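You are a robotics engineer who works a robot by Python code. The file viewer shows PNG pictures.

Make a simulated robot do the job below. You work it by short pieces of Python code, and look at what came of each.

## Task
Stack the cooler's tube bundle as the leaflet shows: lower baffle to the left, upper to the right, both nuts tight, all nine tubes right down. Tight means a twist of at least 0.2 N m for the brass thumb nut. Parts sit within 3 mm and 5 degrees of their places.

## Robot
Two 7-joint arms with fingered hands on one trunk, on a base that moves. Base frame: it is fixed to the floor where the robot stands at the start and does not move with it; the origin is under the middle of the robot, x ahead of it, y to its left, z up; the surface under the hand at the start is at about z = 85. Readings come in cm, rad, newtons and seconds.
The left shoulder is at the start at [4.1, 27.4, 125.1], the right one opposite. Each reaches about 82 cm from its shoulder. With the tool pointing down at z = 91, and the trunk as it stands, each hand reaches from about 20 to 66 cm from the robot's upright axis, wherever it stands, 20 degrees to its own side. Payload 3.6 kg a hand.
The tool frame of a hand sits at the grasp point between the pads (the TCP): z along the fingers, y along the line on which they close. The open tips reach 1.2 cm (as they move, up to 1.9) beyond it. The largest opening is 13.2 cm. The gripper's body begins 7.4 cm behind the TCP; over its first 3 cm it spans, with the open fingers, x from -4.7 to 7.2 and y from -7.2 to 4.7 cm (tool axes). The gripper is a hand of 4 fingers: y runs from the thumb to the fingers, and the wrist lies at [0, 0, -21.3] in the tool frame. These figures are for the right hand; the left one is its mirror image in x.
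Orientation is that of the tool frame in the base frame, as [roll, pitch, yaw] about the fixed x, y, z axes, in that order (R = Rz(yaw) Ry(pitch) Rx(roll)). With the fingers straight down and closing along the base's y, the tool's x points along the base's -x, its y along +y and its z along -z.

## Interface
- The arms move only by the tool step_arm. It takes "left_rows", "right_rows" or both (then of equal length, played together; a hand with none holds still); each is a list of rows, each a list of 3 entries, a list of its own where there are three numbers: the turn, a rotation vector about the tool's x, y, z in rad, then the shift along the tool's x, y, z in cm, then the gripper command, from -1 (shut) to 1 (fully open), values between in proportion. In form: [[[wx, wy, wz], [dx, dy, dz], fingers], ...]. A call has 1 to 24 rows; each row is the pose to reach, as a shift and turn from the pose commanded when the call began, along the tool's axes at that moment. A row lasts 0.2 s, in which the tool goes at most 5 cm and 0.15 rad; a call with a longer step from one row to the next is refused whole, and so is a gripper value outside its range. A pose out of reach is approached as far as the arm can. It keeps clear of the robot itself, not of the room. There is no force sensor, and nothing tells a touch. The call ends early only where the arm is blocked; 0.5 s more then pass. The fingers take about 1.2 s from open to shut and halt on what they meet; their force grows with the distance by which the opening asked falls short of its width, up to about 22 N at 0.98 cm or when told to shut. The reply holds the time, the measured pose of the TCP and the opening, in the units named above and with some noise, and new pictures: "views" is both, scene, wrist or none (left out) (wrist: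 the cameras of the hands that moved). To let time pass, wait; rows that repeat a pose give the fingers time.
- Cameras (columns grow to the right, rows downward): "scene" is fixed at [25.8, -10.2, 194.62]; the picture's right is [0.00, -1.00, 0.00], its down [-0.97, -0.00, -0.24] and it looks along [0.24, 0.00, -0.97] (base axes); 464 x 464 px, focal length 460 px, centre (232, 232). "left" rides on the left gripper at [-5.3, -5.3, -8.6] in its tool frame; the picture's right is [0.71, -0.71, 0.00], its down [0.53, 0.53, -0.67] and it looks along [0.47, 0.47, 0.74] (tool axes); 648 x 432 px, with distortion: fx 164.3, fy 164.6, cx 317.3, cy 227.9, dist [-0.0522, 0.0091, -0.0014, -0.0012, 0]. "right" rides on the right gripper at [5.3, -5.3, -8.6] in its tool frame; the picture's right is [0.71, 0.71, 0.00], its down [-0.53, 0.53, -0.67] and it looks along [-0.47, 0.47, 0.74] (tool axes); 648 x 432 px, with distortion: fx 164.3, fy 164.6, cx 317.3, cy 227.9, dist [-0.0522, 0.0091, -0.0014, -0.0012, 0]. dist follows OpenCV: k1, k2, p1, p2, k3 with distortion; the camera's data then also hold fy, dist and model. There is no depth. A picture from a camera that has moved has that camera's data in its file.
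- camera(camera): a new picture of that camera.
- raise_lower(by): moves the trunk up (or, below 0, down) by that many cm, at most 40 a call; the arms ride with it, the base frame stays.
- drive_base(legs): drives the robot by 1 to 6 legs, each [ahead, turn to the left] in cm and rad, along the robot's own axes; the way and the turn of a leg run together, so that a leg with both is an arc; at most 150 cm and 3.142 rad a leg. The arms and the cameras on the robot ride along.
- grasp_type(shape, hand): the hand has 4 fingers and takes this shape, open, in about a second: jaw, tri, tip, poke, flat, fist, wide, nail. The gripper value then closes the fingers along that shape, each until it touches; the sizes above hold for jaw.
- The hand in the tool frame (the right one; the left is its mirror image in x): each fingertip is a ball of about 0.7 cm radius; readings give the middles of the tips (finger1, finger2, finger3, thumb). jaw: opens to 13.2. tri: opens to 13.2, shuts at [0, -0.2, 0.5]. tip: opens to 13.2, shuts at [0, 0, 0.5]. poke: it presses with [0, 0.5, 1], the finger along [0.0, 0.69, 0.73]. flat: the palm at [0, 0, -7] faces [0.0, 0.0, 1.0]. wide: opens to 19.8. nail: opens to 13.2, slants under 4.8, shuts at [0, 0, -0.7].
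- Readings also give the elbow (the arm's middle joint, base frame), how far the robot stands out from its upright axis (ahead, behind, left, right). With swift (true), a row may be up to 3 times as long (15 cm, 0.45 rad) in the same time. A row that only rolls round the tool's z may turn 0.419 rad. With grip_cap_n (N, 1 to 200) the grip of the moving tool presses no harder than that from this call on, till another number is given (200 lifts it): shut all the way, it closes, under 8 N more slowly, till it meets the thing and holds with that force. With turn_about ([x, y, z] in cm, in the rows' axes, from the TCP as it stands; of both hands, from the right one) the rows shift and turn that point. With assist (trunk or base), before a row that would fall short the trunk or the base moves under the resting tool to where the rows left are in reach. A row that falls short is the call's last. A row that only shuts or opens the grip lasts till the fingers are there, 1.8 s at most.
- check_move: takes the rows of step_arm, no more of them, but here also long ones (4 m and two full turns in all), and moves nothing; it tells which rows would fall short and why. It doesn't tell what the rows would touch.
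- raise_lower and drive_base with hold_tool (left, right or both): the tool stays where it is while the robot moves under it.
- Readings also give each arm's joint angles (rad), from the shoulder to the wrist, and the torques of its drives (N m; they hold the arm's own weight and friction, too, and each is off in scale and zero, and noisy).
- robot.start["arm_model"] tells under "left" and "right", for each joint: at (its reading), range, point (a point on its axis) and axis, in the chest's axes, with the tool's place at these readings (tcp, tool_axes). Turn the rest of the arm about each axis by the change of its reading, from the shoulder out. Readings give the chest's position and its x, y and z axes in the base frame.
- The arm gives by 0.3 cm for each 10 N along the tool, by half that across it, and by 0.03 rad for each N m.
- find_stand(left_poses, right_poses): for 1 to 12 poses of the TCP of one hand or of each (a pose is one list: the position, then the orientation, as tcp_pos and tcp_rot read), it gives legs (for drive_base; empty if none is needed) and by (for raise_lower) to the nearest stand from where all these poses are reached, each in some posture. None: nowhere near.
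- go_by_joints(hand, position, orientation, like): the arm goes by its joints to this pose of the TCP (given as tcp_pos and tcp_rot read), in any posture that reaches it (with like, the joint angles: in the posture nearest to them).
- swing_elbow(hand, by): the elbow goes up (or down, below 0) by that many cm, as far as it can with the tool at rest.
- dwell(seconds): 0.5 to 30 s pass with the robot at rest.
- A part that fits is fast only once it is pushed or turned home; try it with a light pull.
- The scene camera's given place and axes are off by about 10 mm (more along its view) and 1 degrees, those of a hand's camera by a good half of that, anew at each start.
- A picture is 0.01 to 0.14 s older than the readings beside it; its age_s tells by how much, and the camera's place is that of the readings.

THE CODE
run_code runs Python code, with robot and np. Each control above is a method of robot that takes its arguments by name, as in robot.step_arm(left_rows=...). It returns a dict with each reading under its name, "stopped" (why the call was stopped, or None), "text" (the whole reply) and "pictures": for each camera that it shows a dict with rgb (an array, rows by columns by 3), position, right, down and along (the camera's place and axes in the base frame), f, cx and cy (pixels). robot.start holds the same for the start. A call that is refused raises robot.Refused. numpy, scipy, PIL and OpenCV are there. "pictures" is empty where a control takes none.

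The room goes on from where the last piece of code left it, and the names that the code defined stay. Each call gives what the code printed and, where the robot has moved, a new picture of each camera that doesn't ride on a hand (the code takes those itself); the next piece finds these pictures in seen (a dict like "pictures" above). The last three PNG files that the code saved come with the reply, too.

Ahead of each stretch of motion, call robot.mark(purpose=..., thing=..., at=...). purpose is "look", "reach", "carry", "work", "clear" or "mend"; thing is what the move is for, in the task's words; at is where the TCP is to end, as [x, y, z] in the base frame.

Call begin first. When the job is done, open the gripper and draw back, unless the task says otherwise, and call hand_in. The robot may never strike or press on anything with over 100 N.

Request:
begin()

```text
The code runs in /workdir/runs/start0.
time: 0.0
left_tcp_pos: [34.82, -6.51, 123.84]
left_tcp_rot: [-3.141, 0.001, -3.142]
left_gripper_width: 13.19
left_shape: jaw
left_fingertips: [[-7.25, 0.0, 0.42], [0.0, 7.33, 0.47], [7.32, 0.03, 0.48], [0.08, -7.32, 0.52]]
left_joint angles: [2.018, 0.332, -1.112, 1.381, -1.171, 1.778, -0.009]
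left_joint torques: [12.78, 5.81, 5.88, -2.67, -0.09, 0.04, -0.12]
left_elbow: [31.62, 21.54, 138.21]
right_tcp_pos: [32.78, -39.21, 124.75]
right_tcp_rot: [-3.141, 0.0, -3.141]
right_gripper_width: 13.2
right_shape: jaw
right_fingertips: [[7.24, 0.06, 0.5], [0.0, 7.24, 0.53], [-7.23, 0.01, 0.52], [-0.01, -7.23, 0.48]]
right_joint angles: [0.03, 2.47, 0.182, 1.878, -0.66, 1.457, 1.909]
right_joint torques: [4.9, 6.82, 3.42, -4.25, -0.02, -0.08, 0.0]
right_elbow: [4.94, -47.4, 147.29]
trunk travel left (down, up): [-50.0, 17.6]
robot x, y, heading: [-0.07, -0.21, -0.004]
stands out: [42.9, 25.0, 34.5, 54.7]
chest position: [0.21, -0.06, 122.26]
chest axes: [[0.9999, 0.0, -0.0108], [0.0, 1.0, 0.0001], [0.0108, -0.0001, 0.9999]]
at 0 s; pictures: scene
```

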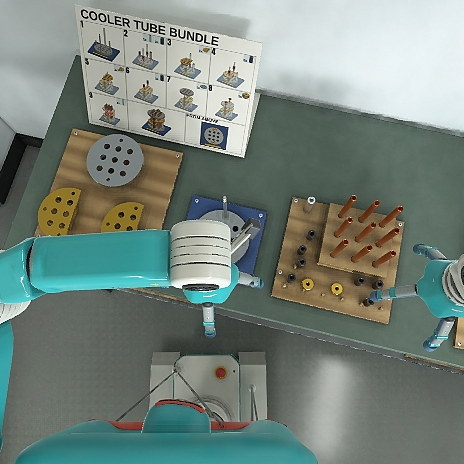

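```python
import numpy as np, cv2
from PIL import Image
print(robot.start.keys())
print(robot.start['arm_model'])
for k,v in robot.start.items():
    if k not in('arm_model','pictures','text'): print(k,v)
def save(img,name,s=1):
    im=Image.fromarray(img)
    if s!=1: im=im.resize((int(im.width*s),int(im.height*s)),Image.LANCZOS)
    im.save(name)
P={}
for c in ['scene','left','right']:
    r=robot.camera(camera=c)
    P[c]=r['pictures'][c]
    print({k:v for k,v in P[c].items() if k!='rgb'})
save(P['scene']['rgb'],'scene.png',3)
save(P['left']['rgb'],'left.png',2)
save(P['right']['rgb'],'right.png',2)
```

```text
dict_keys(['stopped', 'text', 'time', 'left_tcp_pos', 'left_tcp_rot', 'left_gripper_width', 'left_shape', 'left_fingertips', 'left_joint angles', 'left_joint torques', 'left_elbow', 'right_tcp_pos', 'right_tcp_rot', 'right_gripper_width', 'right_shape', 'right_fingertips', 'right_joint angles', 'right_joint torques', 'right_elbow', 'trunk travel left (down, up)', 'robot x, y, heading', 'stands out', 'chest position', 'chest axes', 'pictures', 'arm_model'])
{'left': {'at': [2.0169, 0.33091, -1.11212, 1.3809, -1.17181, 1.77762, -0.00942], 'range': [[-1.15192, 2.96706], [-0.40143, 2.56563], [-2.56563, 2.56563], [0.03491, 2.51327], [-2.86234, 2.86234], [-2.00713, 2.00713], [-3.00197, 3.00197]], 'point': [[1.91, 21.46, 0.15], [3.73, 27.42, 2.9], [12.16, 26.5, 6.85], [31.37, 21.51, 16.43], [34.1, 12.75, 19.46], [34.24, -6.42, 23.49], [34.3, -6.42, 17.99]], 'axis': [[0.0002, -0.9554, -0.2955], [-0.4321, -0.2665, 0.8616], [-0.9014, 0.0979, -0.4218], [0.3998, -0.1856, -0.8976], [-0.007, 0.9786, -0.2055], [0.9999, 0.0094, 0.0107], [-0.0107, 0.0, 0.9999]], 'slides': [False, False, False, False, False, False, False], 'tcp': [34.47, -6.42, 2.2], 'tool_axes': [[-0.9999, 0.0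, -0.0107], [0.0, 1.0, 0.0], [0.0107, 0.0, -0.9999]]}, 'right': {'at': [0.02897, 2.47016, 0.18117, 1.8785, -0.65921, 1.45683, 1.91026], 'range': [[-1.15192, 2.96706], [-0.40143, 2.56563], [-2.56563, 2.56563], [0.03491, 2.51327], [-2.86234, 2.86234], [-2.00713, 2.00713], [-3.00197, 3.00197]], 'point': [[1.91, -21.45, 0.15], [1.97, -28.25, 0.15], [1.81, -34.08, 7.48], [4.3, -47.23, 24.98], [13.76, -45.77, 26.33], [32.13, -39.29, 24.3], [32.19, -39.29, 18.8]], 'axis': [[-0.0002, -0.9553, 0.2956], [-0.9996, -0.0086, -0.0284], [-0.0169, -0.6221, 0.7828], [-0.2042, 0.7685, 0.6064], [0.9379, 0.331, -0.1036], [-0.3331, 0.9429, -0.0035], [0.0107, 0.0001, -0.9999]], 'slides': [False, False, False, False, False, False, False], 'tcp': [32.36, -39.29, 3.01], 'tool_axes': [[-0.9999, -0.0001, -0.0107], [-0.0001, 1.0, 0.0001], [0.0107, 0.0001, -0.9999]]}}
stopped None
time 0.0
left_tcp_pos [34.82, -6.51, 123.84]
left_tcp_rot [-3.141, 0.001, -3.142]
left_gripper_width 13.19
left_shape jaw
left_fingertips [[-7.25, 0.0, 0.42], [0.0, 7.33, 0.47], [7.32, 0.03, 0.48], [0.08, -7.32, 0.52]]
left_joint angles [2.018, 0.332, -1.112, 1.381, -1.171, 1.778, -0.009]
left_joint torques [12.78, 5.81, 5.88, -2.67, -0.09, 0.04, -0.12]
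left_elbow [31.62, 21.54, 138.21]
right_tcp_pos [32.78, -39.21, 124.75]
right_tcp_rot [-3.141, 0.0, -3.141]
right_gripper_width 13.2
right_shape jaw
right_fingertips [[7.24, 0.06, 0.5], [0.0, 7.24, 0.53], [-7.23, 0.01, 0.52], [-0.01, -7.23, 0.48]]
right_joint angles [0.03, 2.47, 0.182, 1.878, -0.66, 1.457, 1.909]
right_joint torques [4.9, 6.82, 3.42, -4.25, -0.02, -0.08, 0.0]
right_elbow [4.94, -47.4, 147.29]
trunk travel left (down, up) [-50.0, 17.6]
robot x, y, heading [-0.07, -0.21, -0.004]
stands out [42.9, 25.0, 34.5, 54.7]
chest position [0.21, -0.06, 122.26]
chest axes [[0.9999, 0.0, -0.0108], [0.0, 1.0, 0.0001], [0.0108, -0.0001, 0.9999]]
{'position': array([ 25.8 , -10.2 , 194.62]), 'right': array([ 0.0017, -1.    ,  0.    ]), 'down': array([-0.9704, -0.0016, -0.2414]), 'along': array([ 2.414e-01,  4.000e-04, -9.704e-01]), 'f': 460.5, 'cx': 232.0, 'cy': 232.0, 'age_s': 0.073}
{'position': array([ 40.18, -11.75, 132.44]), 'right': array([-0.7076, -0.7066,  0.0016]), 'down': array([-0.5245,  0.5269,  0.6688]), 'along': array([-0.4734,  0.4724, -0.7434]), 'f': 164.3, 'cx': 317.3, 'cy': 227.9, 'fy': 164.6, 'dist': array([-0.0522,  0.0091, -0.0014, -0.0012,  0.    ]), 'model': 'radial', 'age_s': 0.028}
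{'position': array([ 27.42, -44.5 , 133.39]), 'right': array([-0.7062,  0.708 ,  0.001 ]), 'down': array([0.5275, 0.5252, 0.6678]), 'along': array([ 0.4723,  0.4721, -0.7443]), 'f': 164.3, 'cx': 317.3, 'cy': 227.9, 'fy': 164.6, 'dist': array([-0.0522,  0.0091, -0.0014, -0.0012,  0.    ]), 'model': 'radial', 'age_s': 0.038}
at 0 s; pictures: scene.png, left.png, right.png
```

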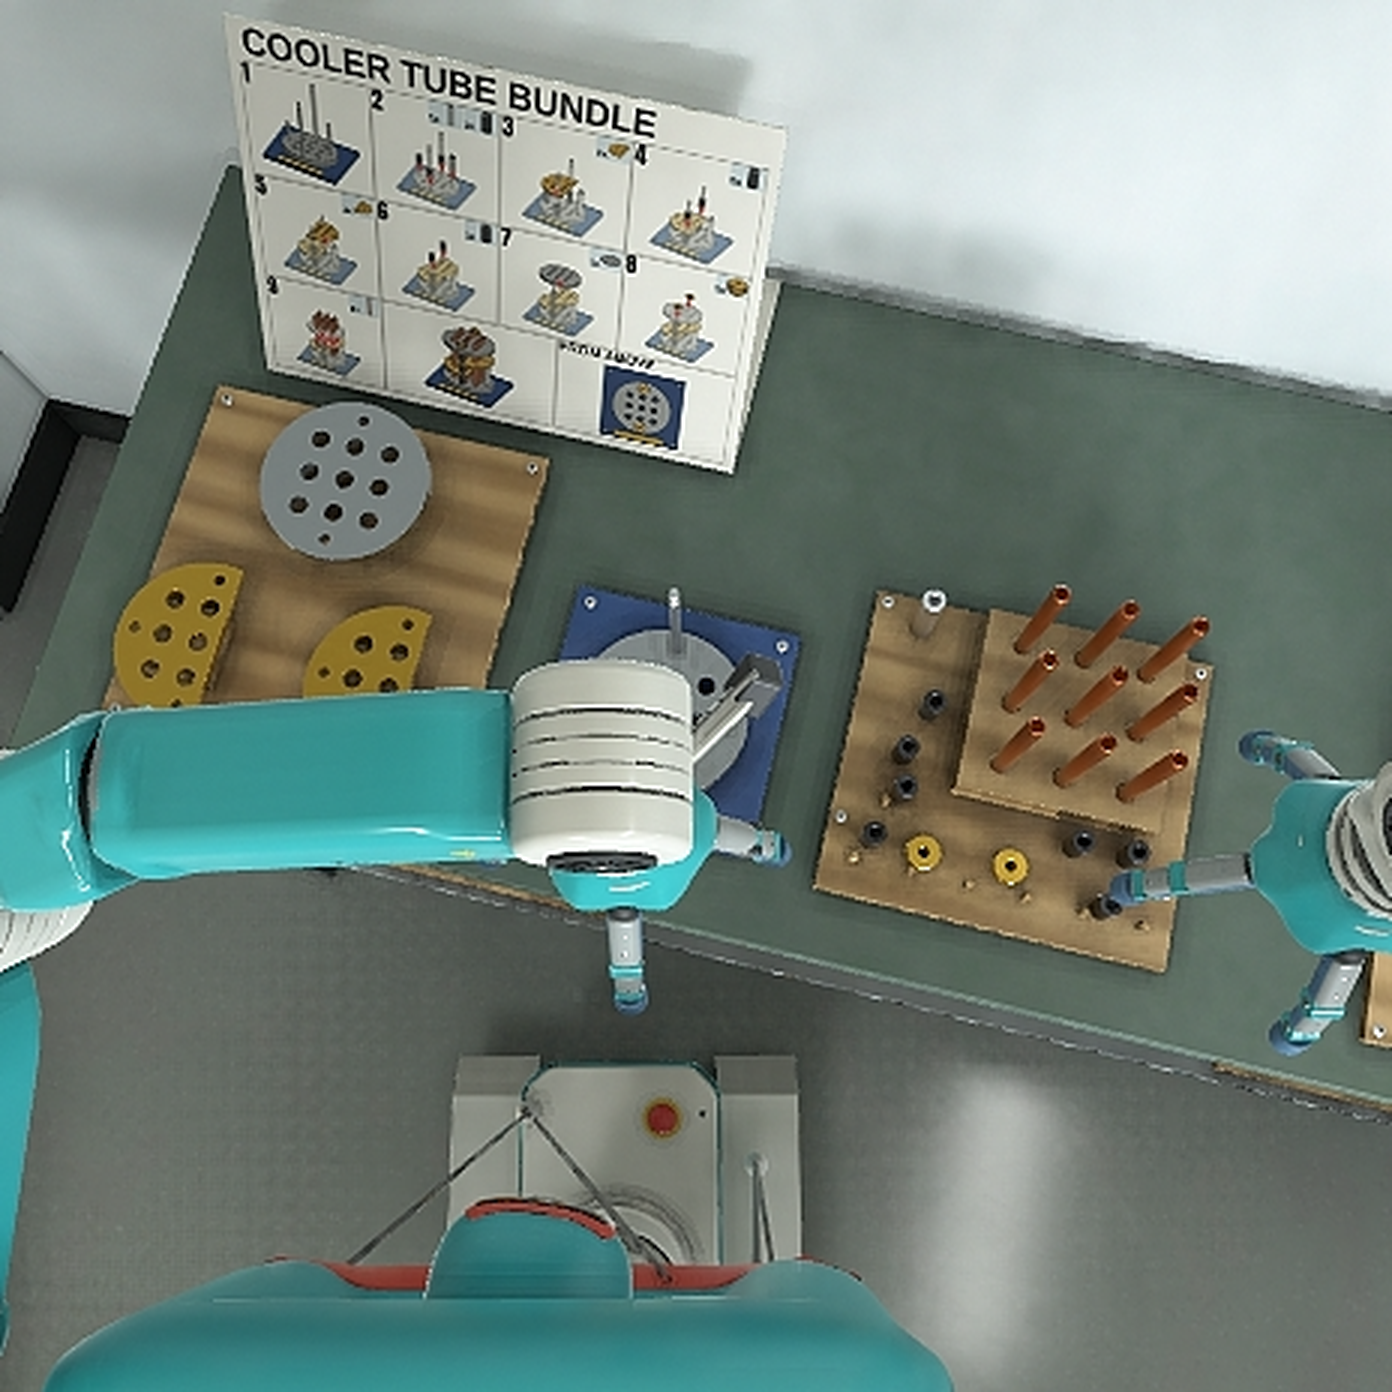

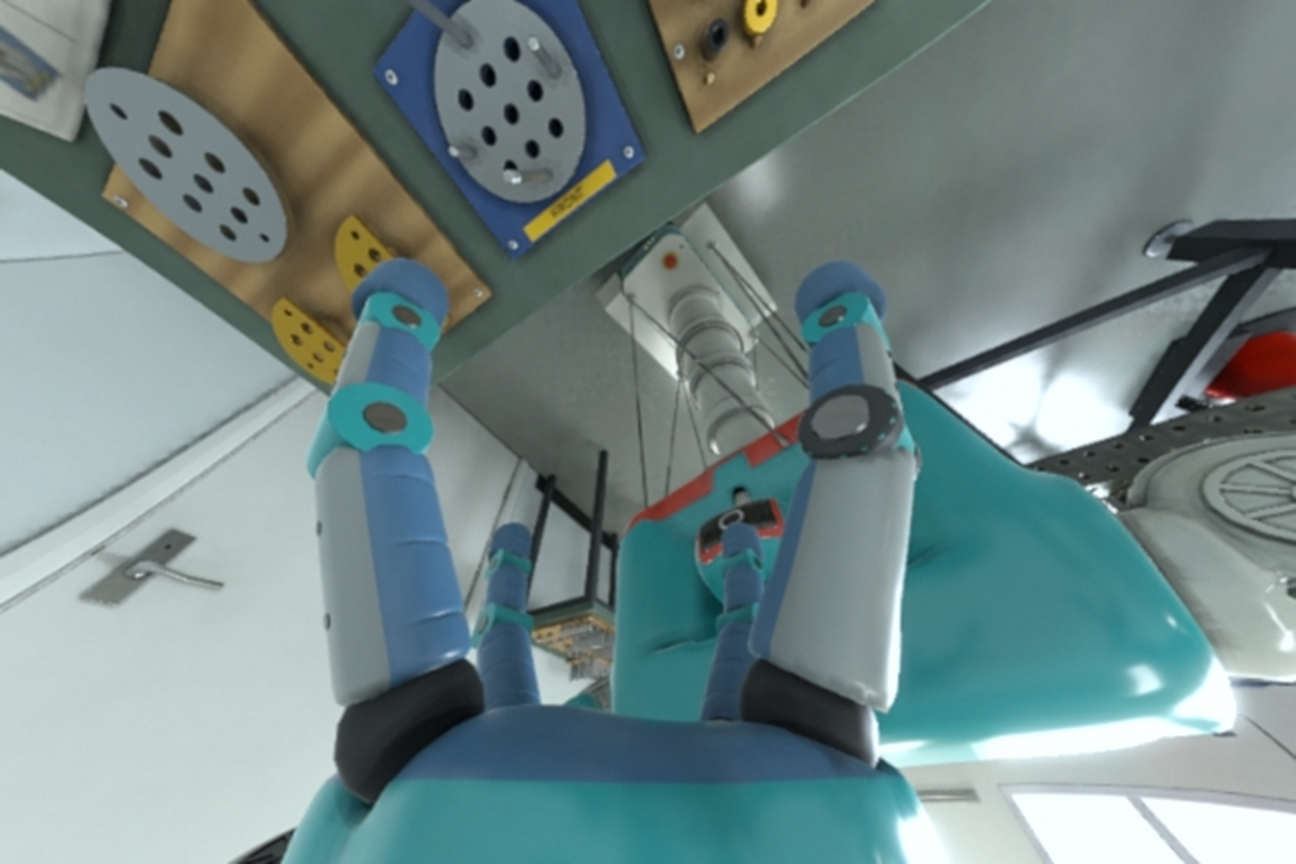

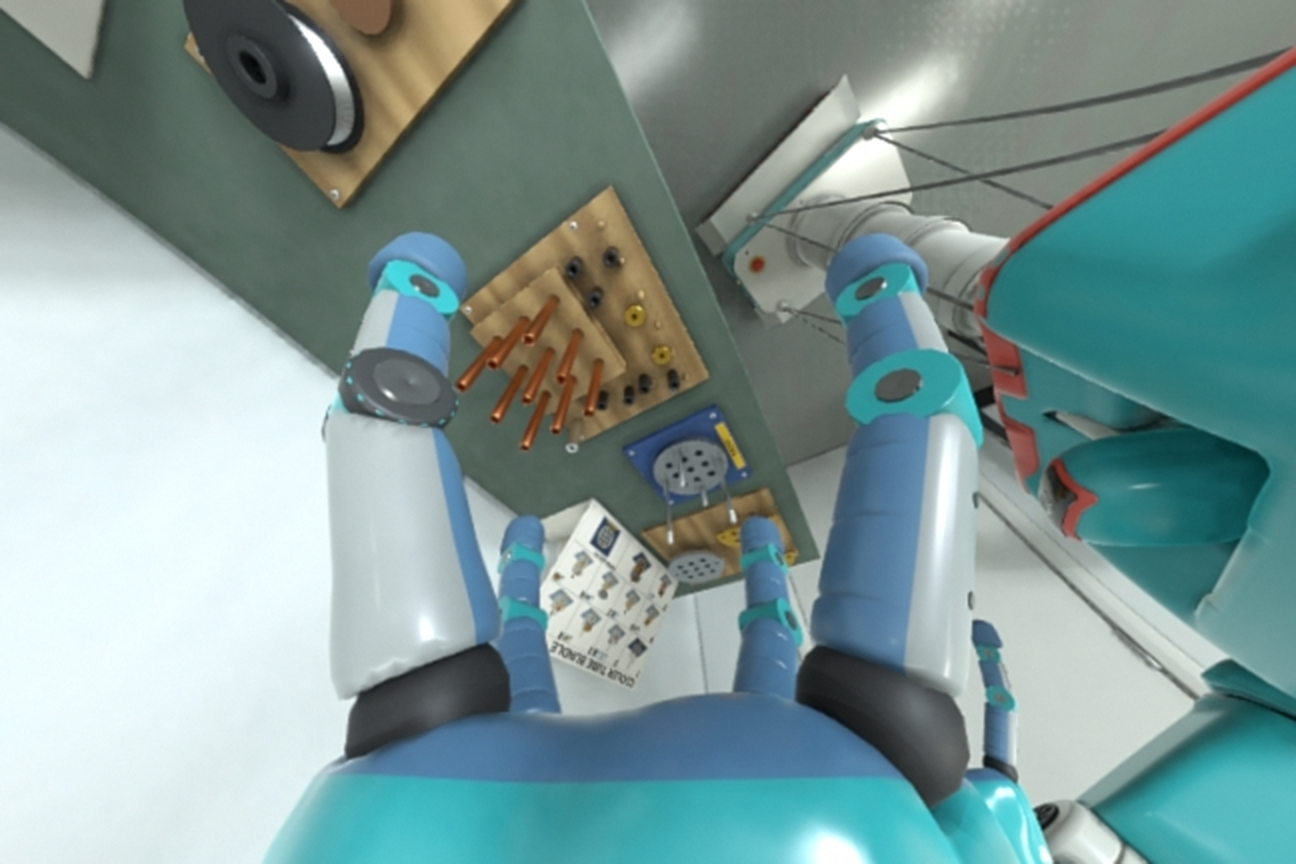

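```python
def avg(c,n=8):
    A=[];
    for i in range(n):
        p=robot.camera(camera=c)['pictures'][c]; A.append(p['rgb'].astype(np.float32))
    p=dict(p); p['rgb']=np.clip(np.mean(A,0),0,255).astype(np.uint8); p['f32']=np.mean(A,0)
    return p
def crop(img,x0,y0,x1,y1,s,name):
    c=img[y0:y1,x0:x1]
    c=cv2.resize(c,None,fx=s,fy=s,interpolation=cv2.INTER_CUBIC)
    Image.fromarray(c).save(name)
S0=avg('scene',12)
crop(S0['rgb'],70,0,270,165,7,'a.png')
crop(S0['rgb'],260,185,420,335,8,'b.png')
crop(S0['rgb'],25,120,280,290,5,'c.png')
print(robot.camera(camera='scene')['text'])
```

```text
taken
at 0 s; pictures: a.png, b.png, c.png
```

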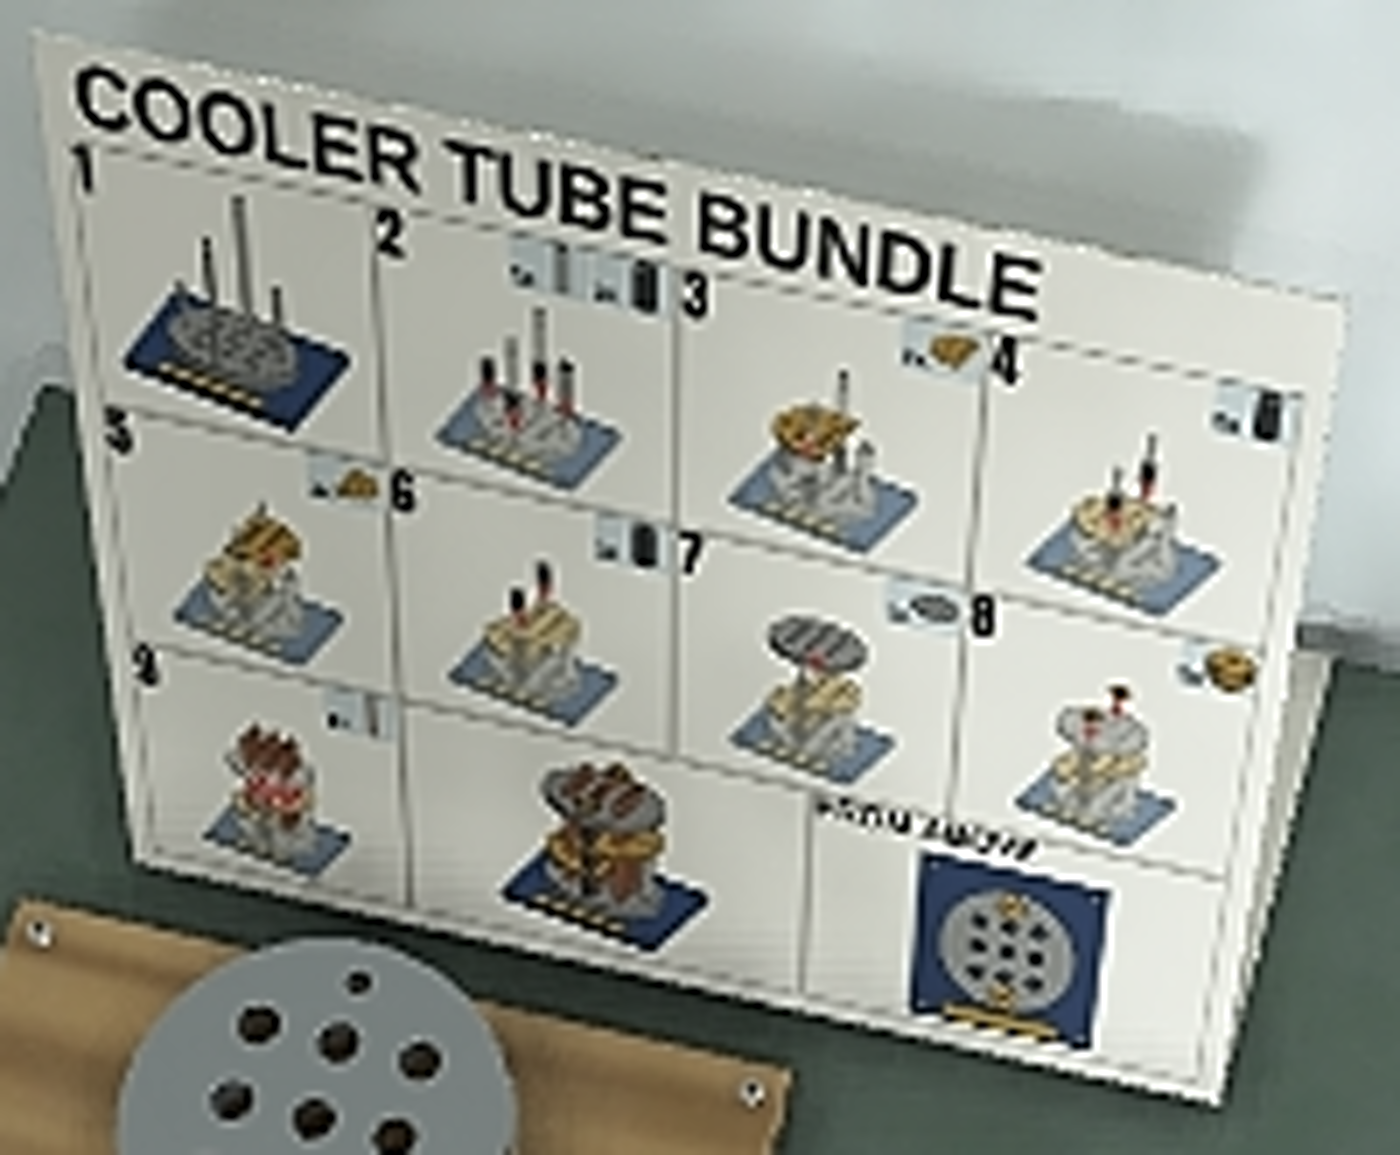

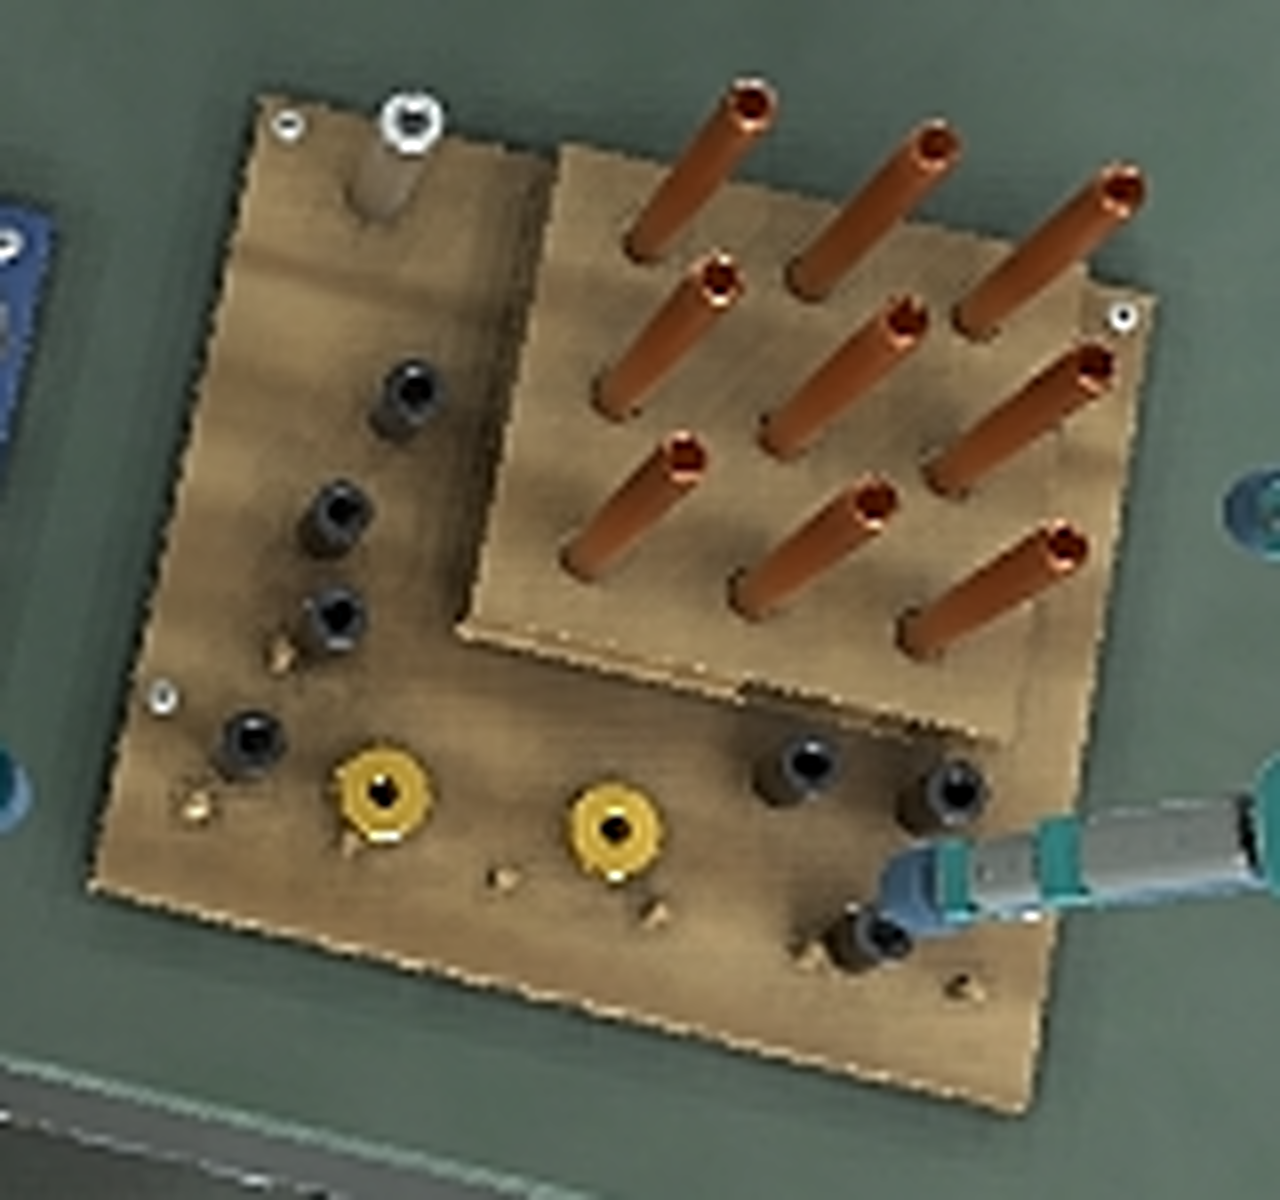

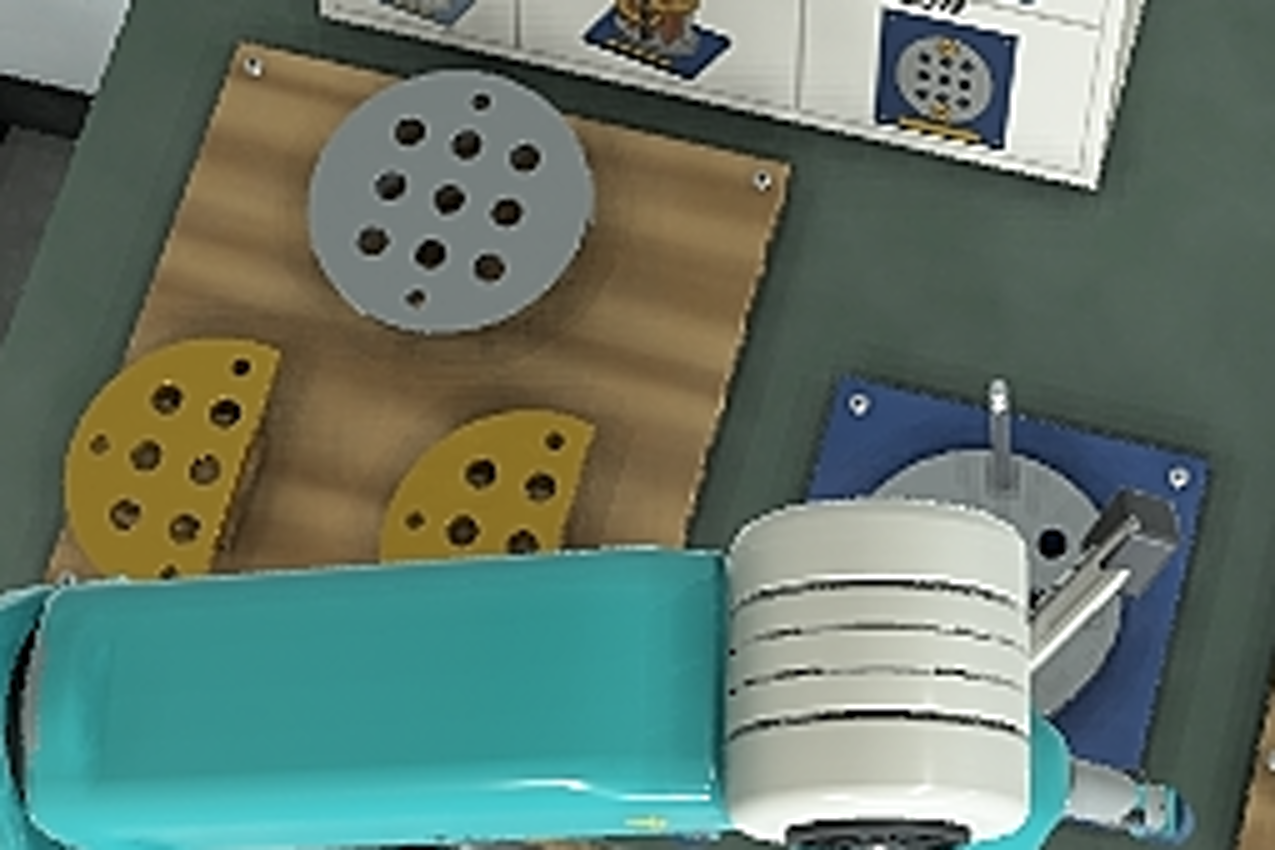

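```python
L0=avg('left',10); R0=avg('right',10)
crop(L0['rgb'],170,0,400,140,6,'a.png')
crop(R0['rgb'],220,85,410,300,6,'b.png')
crop(L0['rgb'],0,0,260,200,5,'c.png')
import pickle
pickle.dump((S0,L0,R0),open('start.pkl','wb'))
```

```text
at 0 s; pictures: a.png, b.png, c.png
```

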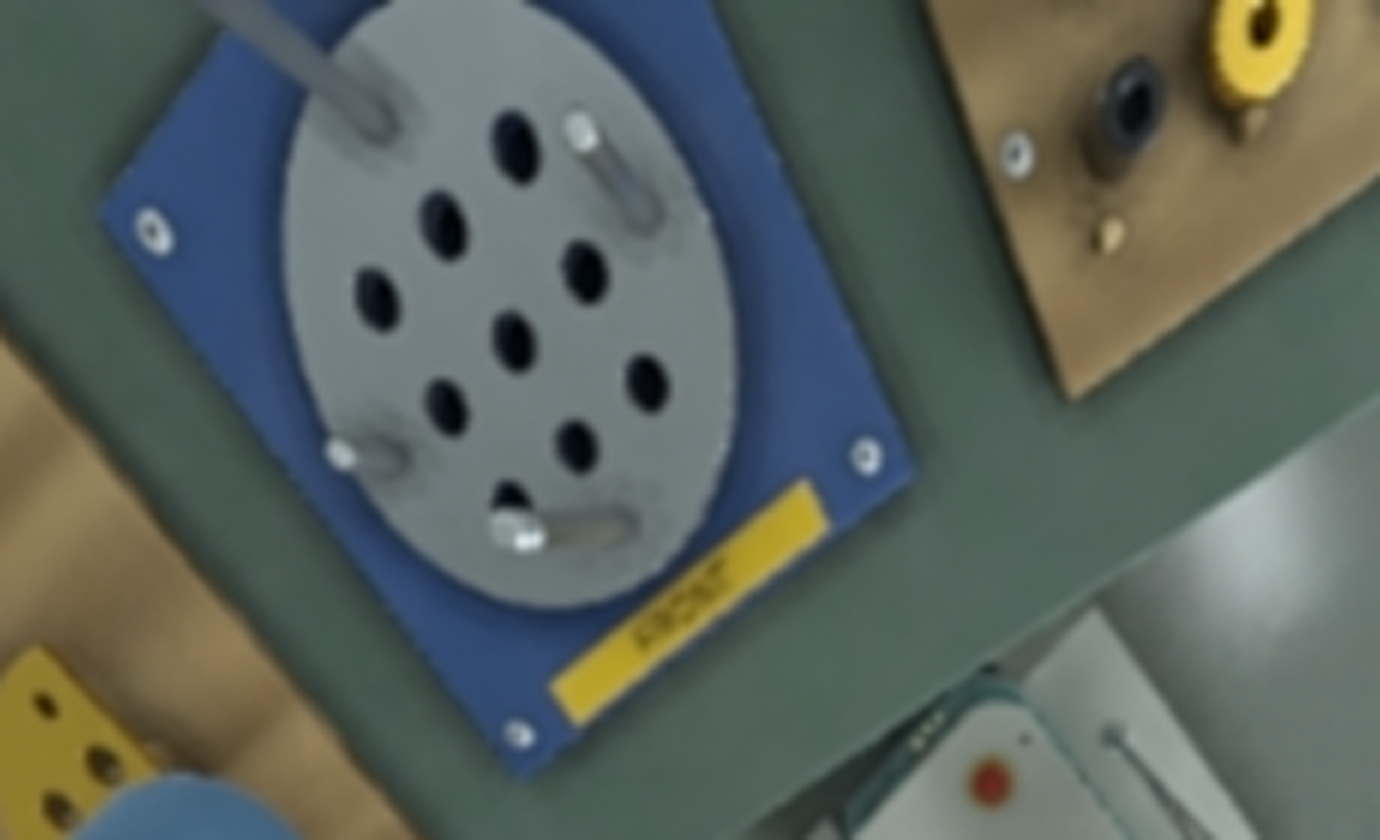

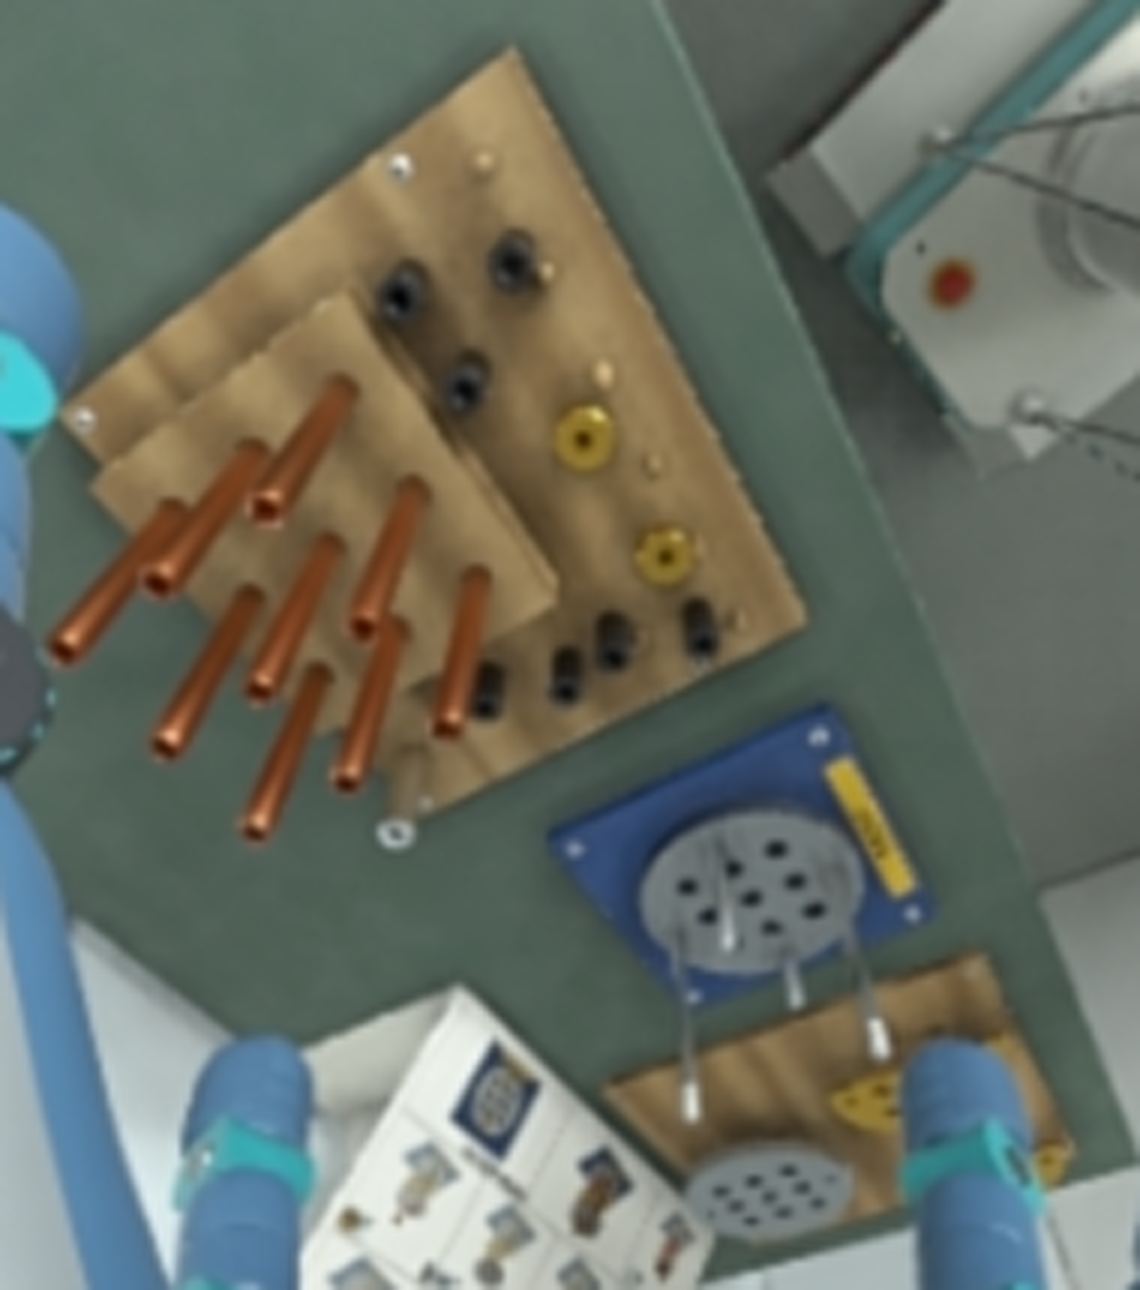

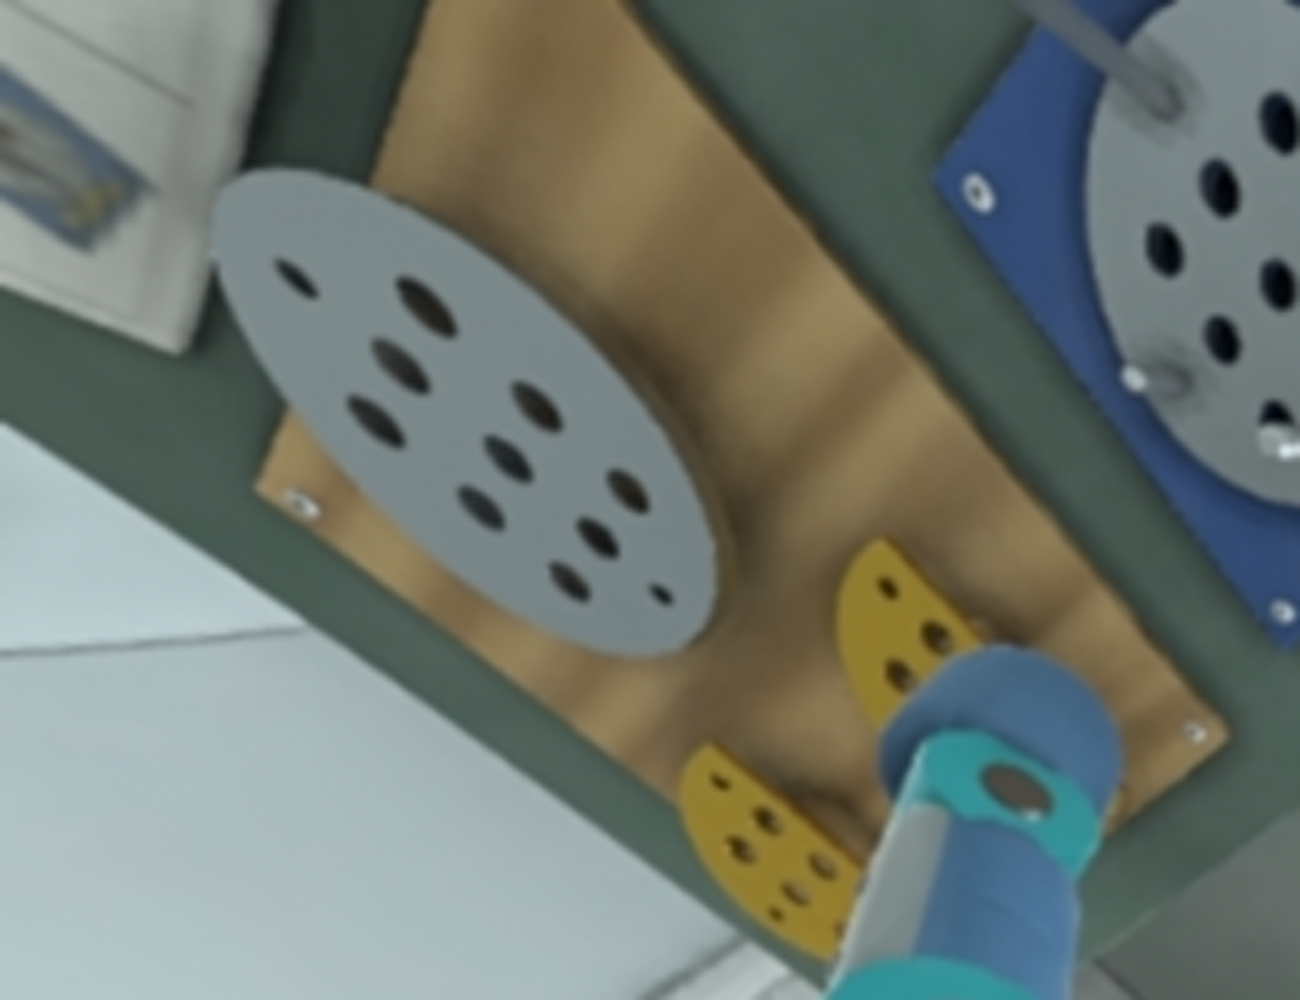

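```python
lib='''
import numpy as np, cv2
from scipy.spatial.transform import Rotation as Rot
from scipy.optimize import least_squares
DIST=np.array([-0.0522,0.0091,-0.0014,-0.0012,0.])
def rpy2R(r): return Rot.from_euler('xyz',r).as_matrix()
def R2rpy(R): return Rot.from_matrix(R).as_euler('xyz')
def rv(v): return Rot.from_rotvec(v).as_matrix()
def orth(M):
    u,s,vt=np.linalg.svd(M); return u@vt
def camRT(p):
    return orth(np.stack([p['right'],p['down'],p['along']],1)), np.array(p['position'],float)
def proj_c(Xc,kind):
    Xc=np.atleast_2d(Xc)
    x=Xc[:,0]/Xc[:,2]; y=Xc[:,1]/Xc[:,2]
    if kind=='scene': return np.stack([232+460.5*x,232+460.5*y],1)
    k1,k2,p1,p2,k3=DIST
    r2=x*x+y*y; f=1+k1*r2+k2*r2*r2
    xd=x*f+2*p1*x*y+p2*(r2+2*x*x); yd=y*f+p1*(r2+2*y*y)+2*p2*x*y
    return np.stack([317.3+164.3*xd,227.9+164.6*yd],1)
def unproj_c(uv,kind):
    uv=np.atleast_2d(np.array(uv,float))
    if kind=='scene':
        x=(uv[:,0]-232)/460.5; y=(uv[:,1]-232)/460.5
    else:
        k1,k2,p1,p2,k3=DIST
        xd=(uv[:,0]-317.3)/164.3; yd=(uv[:,1]-227.9)/164.6
        x=xd.copy(); y=yd.copy()
        for i in range(30):
            r2=x*x+y*y; f=1+k1*r2+k2*r2*r2
            x=(xd-2*p1*x*y-p2*(r2+2*x*x))/f; y=(yd-p1*(r2+2*y*y)-2*p2*x*y)/f
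    d=np.stack([x,y,np.ones_like(x)],1)
    return d/np.linalg.norm(d,axis=1,keepdims=True)
'''
open('lib.py','w').write(lib); exec(lib)
def cc(o,s,d): return {k:(o[0]+v[0]/s,o[1]+v[1]/s) for k,v in d.items()}
oS=cc((260,185),8,dict(rs_bl=(288,124),rs_fl=(162,696),rs_br=(1122,316),
 t_bl=(751,101),t_bm=(936,144),t_br=(1122,189),t_ml=(720,277),t_mm=(906,319),t_mr=(1094,366),t_fl=(685,455),t_fm=(875,501),t_fr=(1067,547),
 sil=(412,122),k1=(412,389),k2=(343,508),k3=(338,616),k4=(254,739),k5=(812,764),k6=(958,790),k7=(884,938),n1=(383,793),n2=(615,829),
 rc_fl=(90,886),rc_fr=(1026,1112),blk_fl=(460,628),tb_fl=(583,561),tb_fm=(751,599),tb_fr=(920,639)))
oS.update(cc((25,120),5,dict(bs_bl=(858,404),bs_br=(1178,476),h_br=(1052,542),rodB_top=(998,385),rodB_bot=(1003,483),ls_bl=(253,66),ls_br=(762,180),
 p_b=(482,101),p_f=(416,297),p_bl=(410,131),p_bm=(467,144),p_br=(525,157),p_ml=(391,185),p_mm=(449,198),p_mr=(507,212),p_fl=(373,240),p_fm=(430,253),p_fr=(489,267),
 a_b=(555,441),a_bm=(541,486),a_bl=(481,472),b_b=(241,367),b_bm=(226,411),b_bl=(167,398),b_ml=(146,455),b_mm=(204,468),b_fl=(125,514),b_fm=(185,528),b_l=(99,444),a_l=(415,520),a_ml=(462,529))))
oR=cc((220,85),6,dict(rs_br=(84,418),rs_bl=(424,803),t_fr=(266,506),t_mr=(160,578),t_br=(66,647),t_fm=(365,622),t_mm=(261,685),t_bm=(166,742),t_fl=(449,724),t_ml=(346,777),t_bl=(256,826),
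 sil=(396,833),k6=(400,296),k7=(513,262),k5=(465,388),k4=(702,642),k3=(614,655),k2=(566,690),k1=(487,706),n2=(584,438),n1=(665,554),
 bs_fr=(819,736),bs_br=(574,848),bs_fl=(911,914),bs_bl=(693,996),rc_fl=(806,622),rc_fr=(514,46),blk_fl=(557,598),tb_fr=(342,390),tb_fm=(413,490),tb_fl=(476,578),
 h_br=(687,887),h_bm=(708,916),h_mr=(733,868),h_mm=(751,898),h_ml=(770,927),h_fr=(777,849),h_fm=(795,881),h_fl=(813,909),
 rodB_top=(691,1118),rodF_top=(881,1055),rodL_top=(797,1003),rodR_top=(729,946),p_mm=(768,1197),a_b=(851,1102)))
oL=cc((170,0),6,dict(bs_bl=(154,231),bs_fl=(519,735),bs_fr=(866,456),h_br=(516,148),h_bm=(444,225),h_bl=(378,299),h_mr=(586,272),h_mm=(514,342),h_ml=(447,407),h_fr=(648,383),h_fm=(577,446),
 rodB_bot=(377,120),rodR_top=(579,131),rodL_top=(341,453),rodF_top=(505,527),rodF_bot=(617,524),rodR_bot=(642,213),rodL_bot=(392,457),rs_fl=(1016,154),k4=(1134,103),n1=(1262,25),rc_fl=(1072,402)))
oL.update(cc((0,0),5,dict(ls_bl=(301,506),p_b=(297,279),p_f=(661,595),p_br=(427,307),p_bm=(401,366),p_bl=(376,422),p_mr=(537,406),p_mm=(508,459),p_ml=(481,507),p_fr=(628,491),p_fm=(598,538),p_fl=(570,582),
 a_b=(888,587),a_bm=(937,637),a_bl=(901,676),b_b=(720,781),b_bm=(768,820),b_bl=(741,850),b_mm=(823,865),b_ml=(796,890),b_l=(776,914))))
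views=[('scene',S0,oS),('right',R0,oR),('left',L0,oL)]
def tri(rays):
    A=np.zeros((3,3));b=np.zeros(3)
    for o,d in rays:
        M=np.eye(3)-np.outer(d,d);A+=M;b+=M@o
    return np.linalg.solve(A,b)
names=sorted({k for v in views for k in v[2] if sum(k in w[2] for w in views)>=2})
X0={}
for n in names:
    rays=[]
    for kind,p,o in views:
        if n in o:
            R,t=camRT(p); rays.append((t,R@unproj_c(o[n],kind)[0]))
    X0[n]=tri(rays)
def res(x):
    r=[]
    for i,(kind,p,o) in enumerate(views):
        R,t=camRT(p); c=x[6*i:6*i+6]
        R2=R@rv(c[:3]); t2=t+R@c[3:]
        sr,st=(0.012,0.8) if kind=='scene' else (0.007,0.4)
        r+=list(c[:3]/sr)+list(c[3:]/st)
        for j,n in enumerate(names):
            if n in o:
                X=x[18+3*j:21+3*j]
                r+=list((proj_c(R2.T@(X-t2),kind)[0]-o[n])/0.35)
    X={n:x[18+3*j:21+3*j] for j,n in enumerate(names)}
    for grp in (['t_'+a+b for a in 'bmf' for b in 'lmr'],['k%d'%i for i in range(1,8)],[n for n in names if n.startswith('p_')],[n for n in names if n.startswith('h_')],[n for n in names if n.startswith('bs_')],[n for n in names if n[:3] in('rs_','ls_')]):
        z=np.array([X[n][2] for n in grp]); r+=list((z-z.mean())/0.03)
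    return np.array(r)
x0=np.concatenate([np.zeros(18)]+[X0[n] for n in names])
s=least_squares(res,x0,loss='soft_l1')
print(s.x[:18].reshape(3,6).round(3), np.sqrt(np.mean(s.fun**2)))
X1={n:s.x[18+3*j:21+3*j] for j,n in enumerate(names)}
for n in names: print(n,X0[n].round(1),X1[n].round(2))
```

```text
[[ 0.007  0.001  0.008 -0.394  0.794 -0.539]
 [ 0.01  -0.004 -0.001 -0.235  0.241  0.333]
 [-0.     0.008  0.005  0.369  0.004  0.033]] 0.35105275763057125
a_b [57.  12.2 92.5] [57.55 12.81 90.7 ]
a_bl [55.5 15.2 93.1] [56.1  16.34 90.42]
a_bm [54.7 12.4 93.2] [55.4  13.47 90.41]
b_b [60.8 26.8 92.6] [61.5  28.16 90.31]
b_bl [59.2 30.1 92.6] [59.88 31.53 90.42]
b_bm [58.6 27.4 92.6] [59.22 28.7  90.33]
b_l [57.1 33.2 92.4] [57.63 34.6  90.34]
b_ml [56.7 31.  92.2] [57.21 32.43 90.04]
b_mm [56.  28.2 92.3] [56.45 29.57 90.17]
blk_fl [ 44.2 -29.8  90.1] [ 44.34 -29.75  89.17]
bs_bl [60.1 -1.3 88.6] [60.52 -1.2  87.18]
bs_br [ 56.2 -16.9  88.3] [ 56.63 -16.86  87.18]
bs_fl [45.1  3.3 87.6] [44.88  2.81 87.18]
bs_fr [ 41.2 -12.3  87. ] [ 40.94 -12.91  87.18]
h_bm [53.8 -7.2 89. ] [53.64 -7.78 88.73]
h_br [ 52.8 -10.5  89.6] [ 52.92 -10.63  88.73]
h_fm [48.1 -5.7 89. ] [47.9  -6.32 88.73]
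h_fr [47.3 -8.6 88.9] [47.14 -9.21 88.73]
h_ml [51.7 -3.6 89.1] [51.49 -4.19 88.73]
h_mm [51.  -6.5 88.9] [50.75 -7.05 88.73]
h_mr [50.2 -9.3 89. ] [50.01 -9.92 88.73]
k1 [ 50.9 -28.4  90.8] [ 51.17 -28.52  90.03]
k2 [ 47.3 -26.3  91. ] [ 47.61 -26.33  90.03]
k3 [ 44.2 -26.1  91.1] [ 44.44 -26.04  90.03]
k4 [ 41.1 -23.3  90.2] [ 40.89 -23.51  90.03]
k5 [ 40.  -39.3  91. ] [ 40.06 -39.42  90.03]
k6 [ 39.2 -43.3  90.9] [ 39.25 -43.52  90.03]
k7 [ 35.1 -41.   91.3] [ 35.15 -41.11  90.03]
ls_bl [77.2 28.4 90. ] [78.86 30.   87.18]
n1 [ 39.8 -27.2  88.2] [ 39.56 -27.43  88.18]
n2 [ 38.3 -34.   89.5] [ 38.45 -34.07  88.25]
p_b [73.4 16.1 93.7] [74.86 17.16 91.1 ]
p_bl [72.  19.4 93.7] [73.32 20.58 91.1 ]
p_bm [71.3 16.7 93.7] [72.61 17.73 91.1 ]
p_br [70.6 13.9 93.8] [71.91 14.88 91.1 ]
p_f [63.7 18.6 93.7] [64.64 19.78 91.1 ]
p_fl [66.6 20.8 93.6] [67.61 22.01 91.1 ]
p_fm [65.9 18.1 93.6] [66.92 19.21 91.09]
p_fr [65.1 15.2 93.8] [66.2  16.34 91.1 ]
p_ml [69.3 20.1 93.5] [70.48 21.3  91.09]
p_mm [68.7 17.6 93.2] [69.77 18.47 91.1 ]
p_mr [67.8 14.5 93.8] [69.05 15.59 91.1 ]
rc_fl [ 37.3 -18.7  87.1] [ 37.08 -18.92  86.83]
rc_fr [ 30.4 -45.3  89.1] [ 30.4  -45.7   86.92]
rodB_bot [53.3 -8.7 97.9] [55.5  -8.39 90.16]
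rodB_top [ 55.7  -8.5 103.8] [ 56.07  -8.34 102.84]
rodF_top [ 45.8  -5.3 103.3] [ 45.68  -5.8  102.93]
rodL_top [52.1 -1.5 93.9] [52.   -1.92 93.42]
rodR_top [ 49.7 -11.6  97.3] [ 49.52 -12.14  97.06]
rs_bl [ 60.  -25.5  88.1] [ 60.36 -25.65  87.17]
rs_br [ 54.3 -50.6  86.7] [ 54.03 -50.68  87.17]
rs_fl [ 43.8 -22.1  80.3] [ 42.64 -21.16  87.17]
sil [ 57.9 -28.1  94.6] [ 58.15 -28.22  93.99]
t_bl [ 56.2 -35.7 101.9] [ 56.03 -35.81 101.87]
t_bm [ 55.1 -40.5 101.7] [ 54.82 -40.64 101.87]
t_br [ 53.9 -45.4 101.7] [ 53.58 -45.41 101.87]
t_fl [ 46.4 -33.3 102.3] [ 46.4  -33.38 101.87]
t_fm [ 45.2 -38.1 102.1] [ 45.17 -38.22 101.87]
t_fr [ 44.1 -43.  102. ] [ 43.99 -43.06 101.87]
t_ml [ 51.3 -34.5 102.1] [ 51.21 -34.65 101.87]
t_mm [ 50.2 -39.3 101.9] [ 50.01 -39.42 101.87]
t_mr [ 49.  -44.2 101.6] [ 48.76 -44.25 101.87]
tb_fl [ 46.1 -33.3  90.4] [ 46.2  -33.36  89.59]
tb_fm [ 44.9 -38.   90.3] [ 45.02 -38.16  89.62]
tb_fr [ 43.8 -42.8  90.2] [ 43.8  -42.98  89.58]
at 0 s; pictures: none, as the robot has not moved
```

```python
r=robot.camera(camera='right'); print(r.keys())
A=[];B=[]
for i in range(12):
    p=robot.camera(camera='right')['pictures']['right']; A.append(p['position']); B.append(np.r_[p['right'],p['down'],p['along']])
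print(np.array(A)); print(np.std(B,0))
def Rdown(psi): return rv([0,0,psi])@np.diag([-1.,1,-1])
def pose(p,psi): return [float(v) for v in p]+[float(v) for v in R2rpy(Rdown(np.radians(psi)))]
Lp=[pose((69.8,18.5,91),30),pose((69.8,18.5,104),30),pose((55,15,91),-14),pose((57,31,91),-14),pose((50.75,-7,93),30),pose((50.75,-7,106),166),pose((50.75,-7,106),30)]
Rp=[pose((35,-41,90),0),pose((58,-28,93),0),pose((56,-8.4,96),30),pose((56,-8.4,119),30),pose((54,-4,119),30),pose((52,-2,92),30),pose((53.6,-45.4,119),30)]
try:
    print(robot.find_stand(left_poses=Lp,right_poses=Rp))
except Exception as e: print(e)
```

```text
dict_keys(['stopped', 'text', 'taken', 'pictures'])
[[ 27.42 -44.5  133.39]
 [ 27.42 -44.5  133.39]
 [ 27.42 -44.5  133.39]
 [ 27.42 -44.5  133.39]
 [ 27.42 -44.5  133.39]
 [ 27.42 -44.5  133.39]
 [ 27.42 -44.5  133.39]
 [ 27.42 -44.5  133.39]
 [ 27.42 -44.5  133.39]
 [ 27.42 -44.5  133.39]
 [ 27.42 -44.5  133.39]
 [ 27.42 -44.5  133.39]]
[0.00000000e+00 1.11022302e-16 2.16840434e-19 0.00000000e+00
 0.00000000e+00 1.11022302e-16 5.55111512e-17 1.11022302e-16
 0.00000000e+00]
{'stopped': None, 'text': 'legs: None\nby: None', 'legs': None, 'by': None, 'pictures': {}}
at 0 s; pictures: scene
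```

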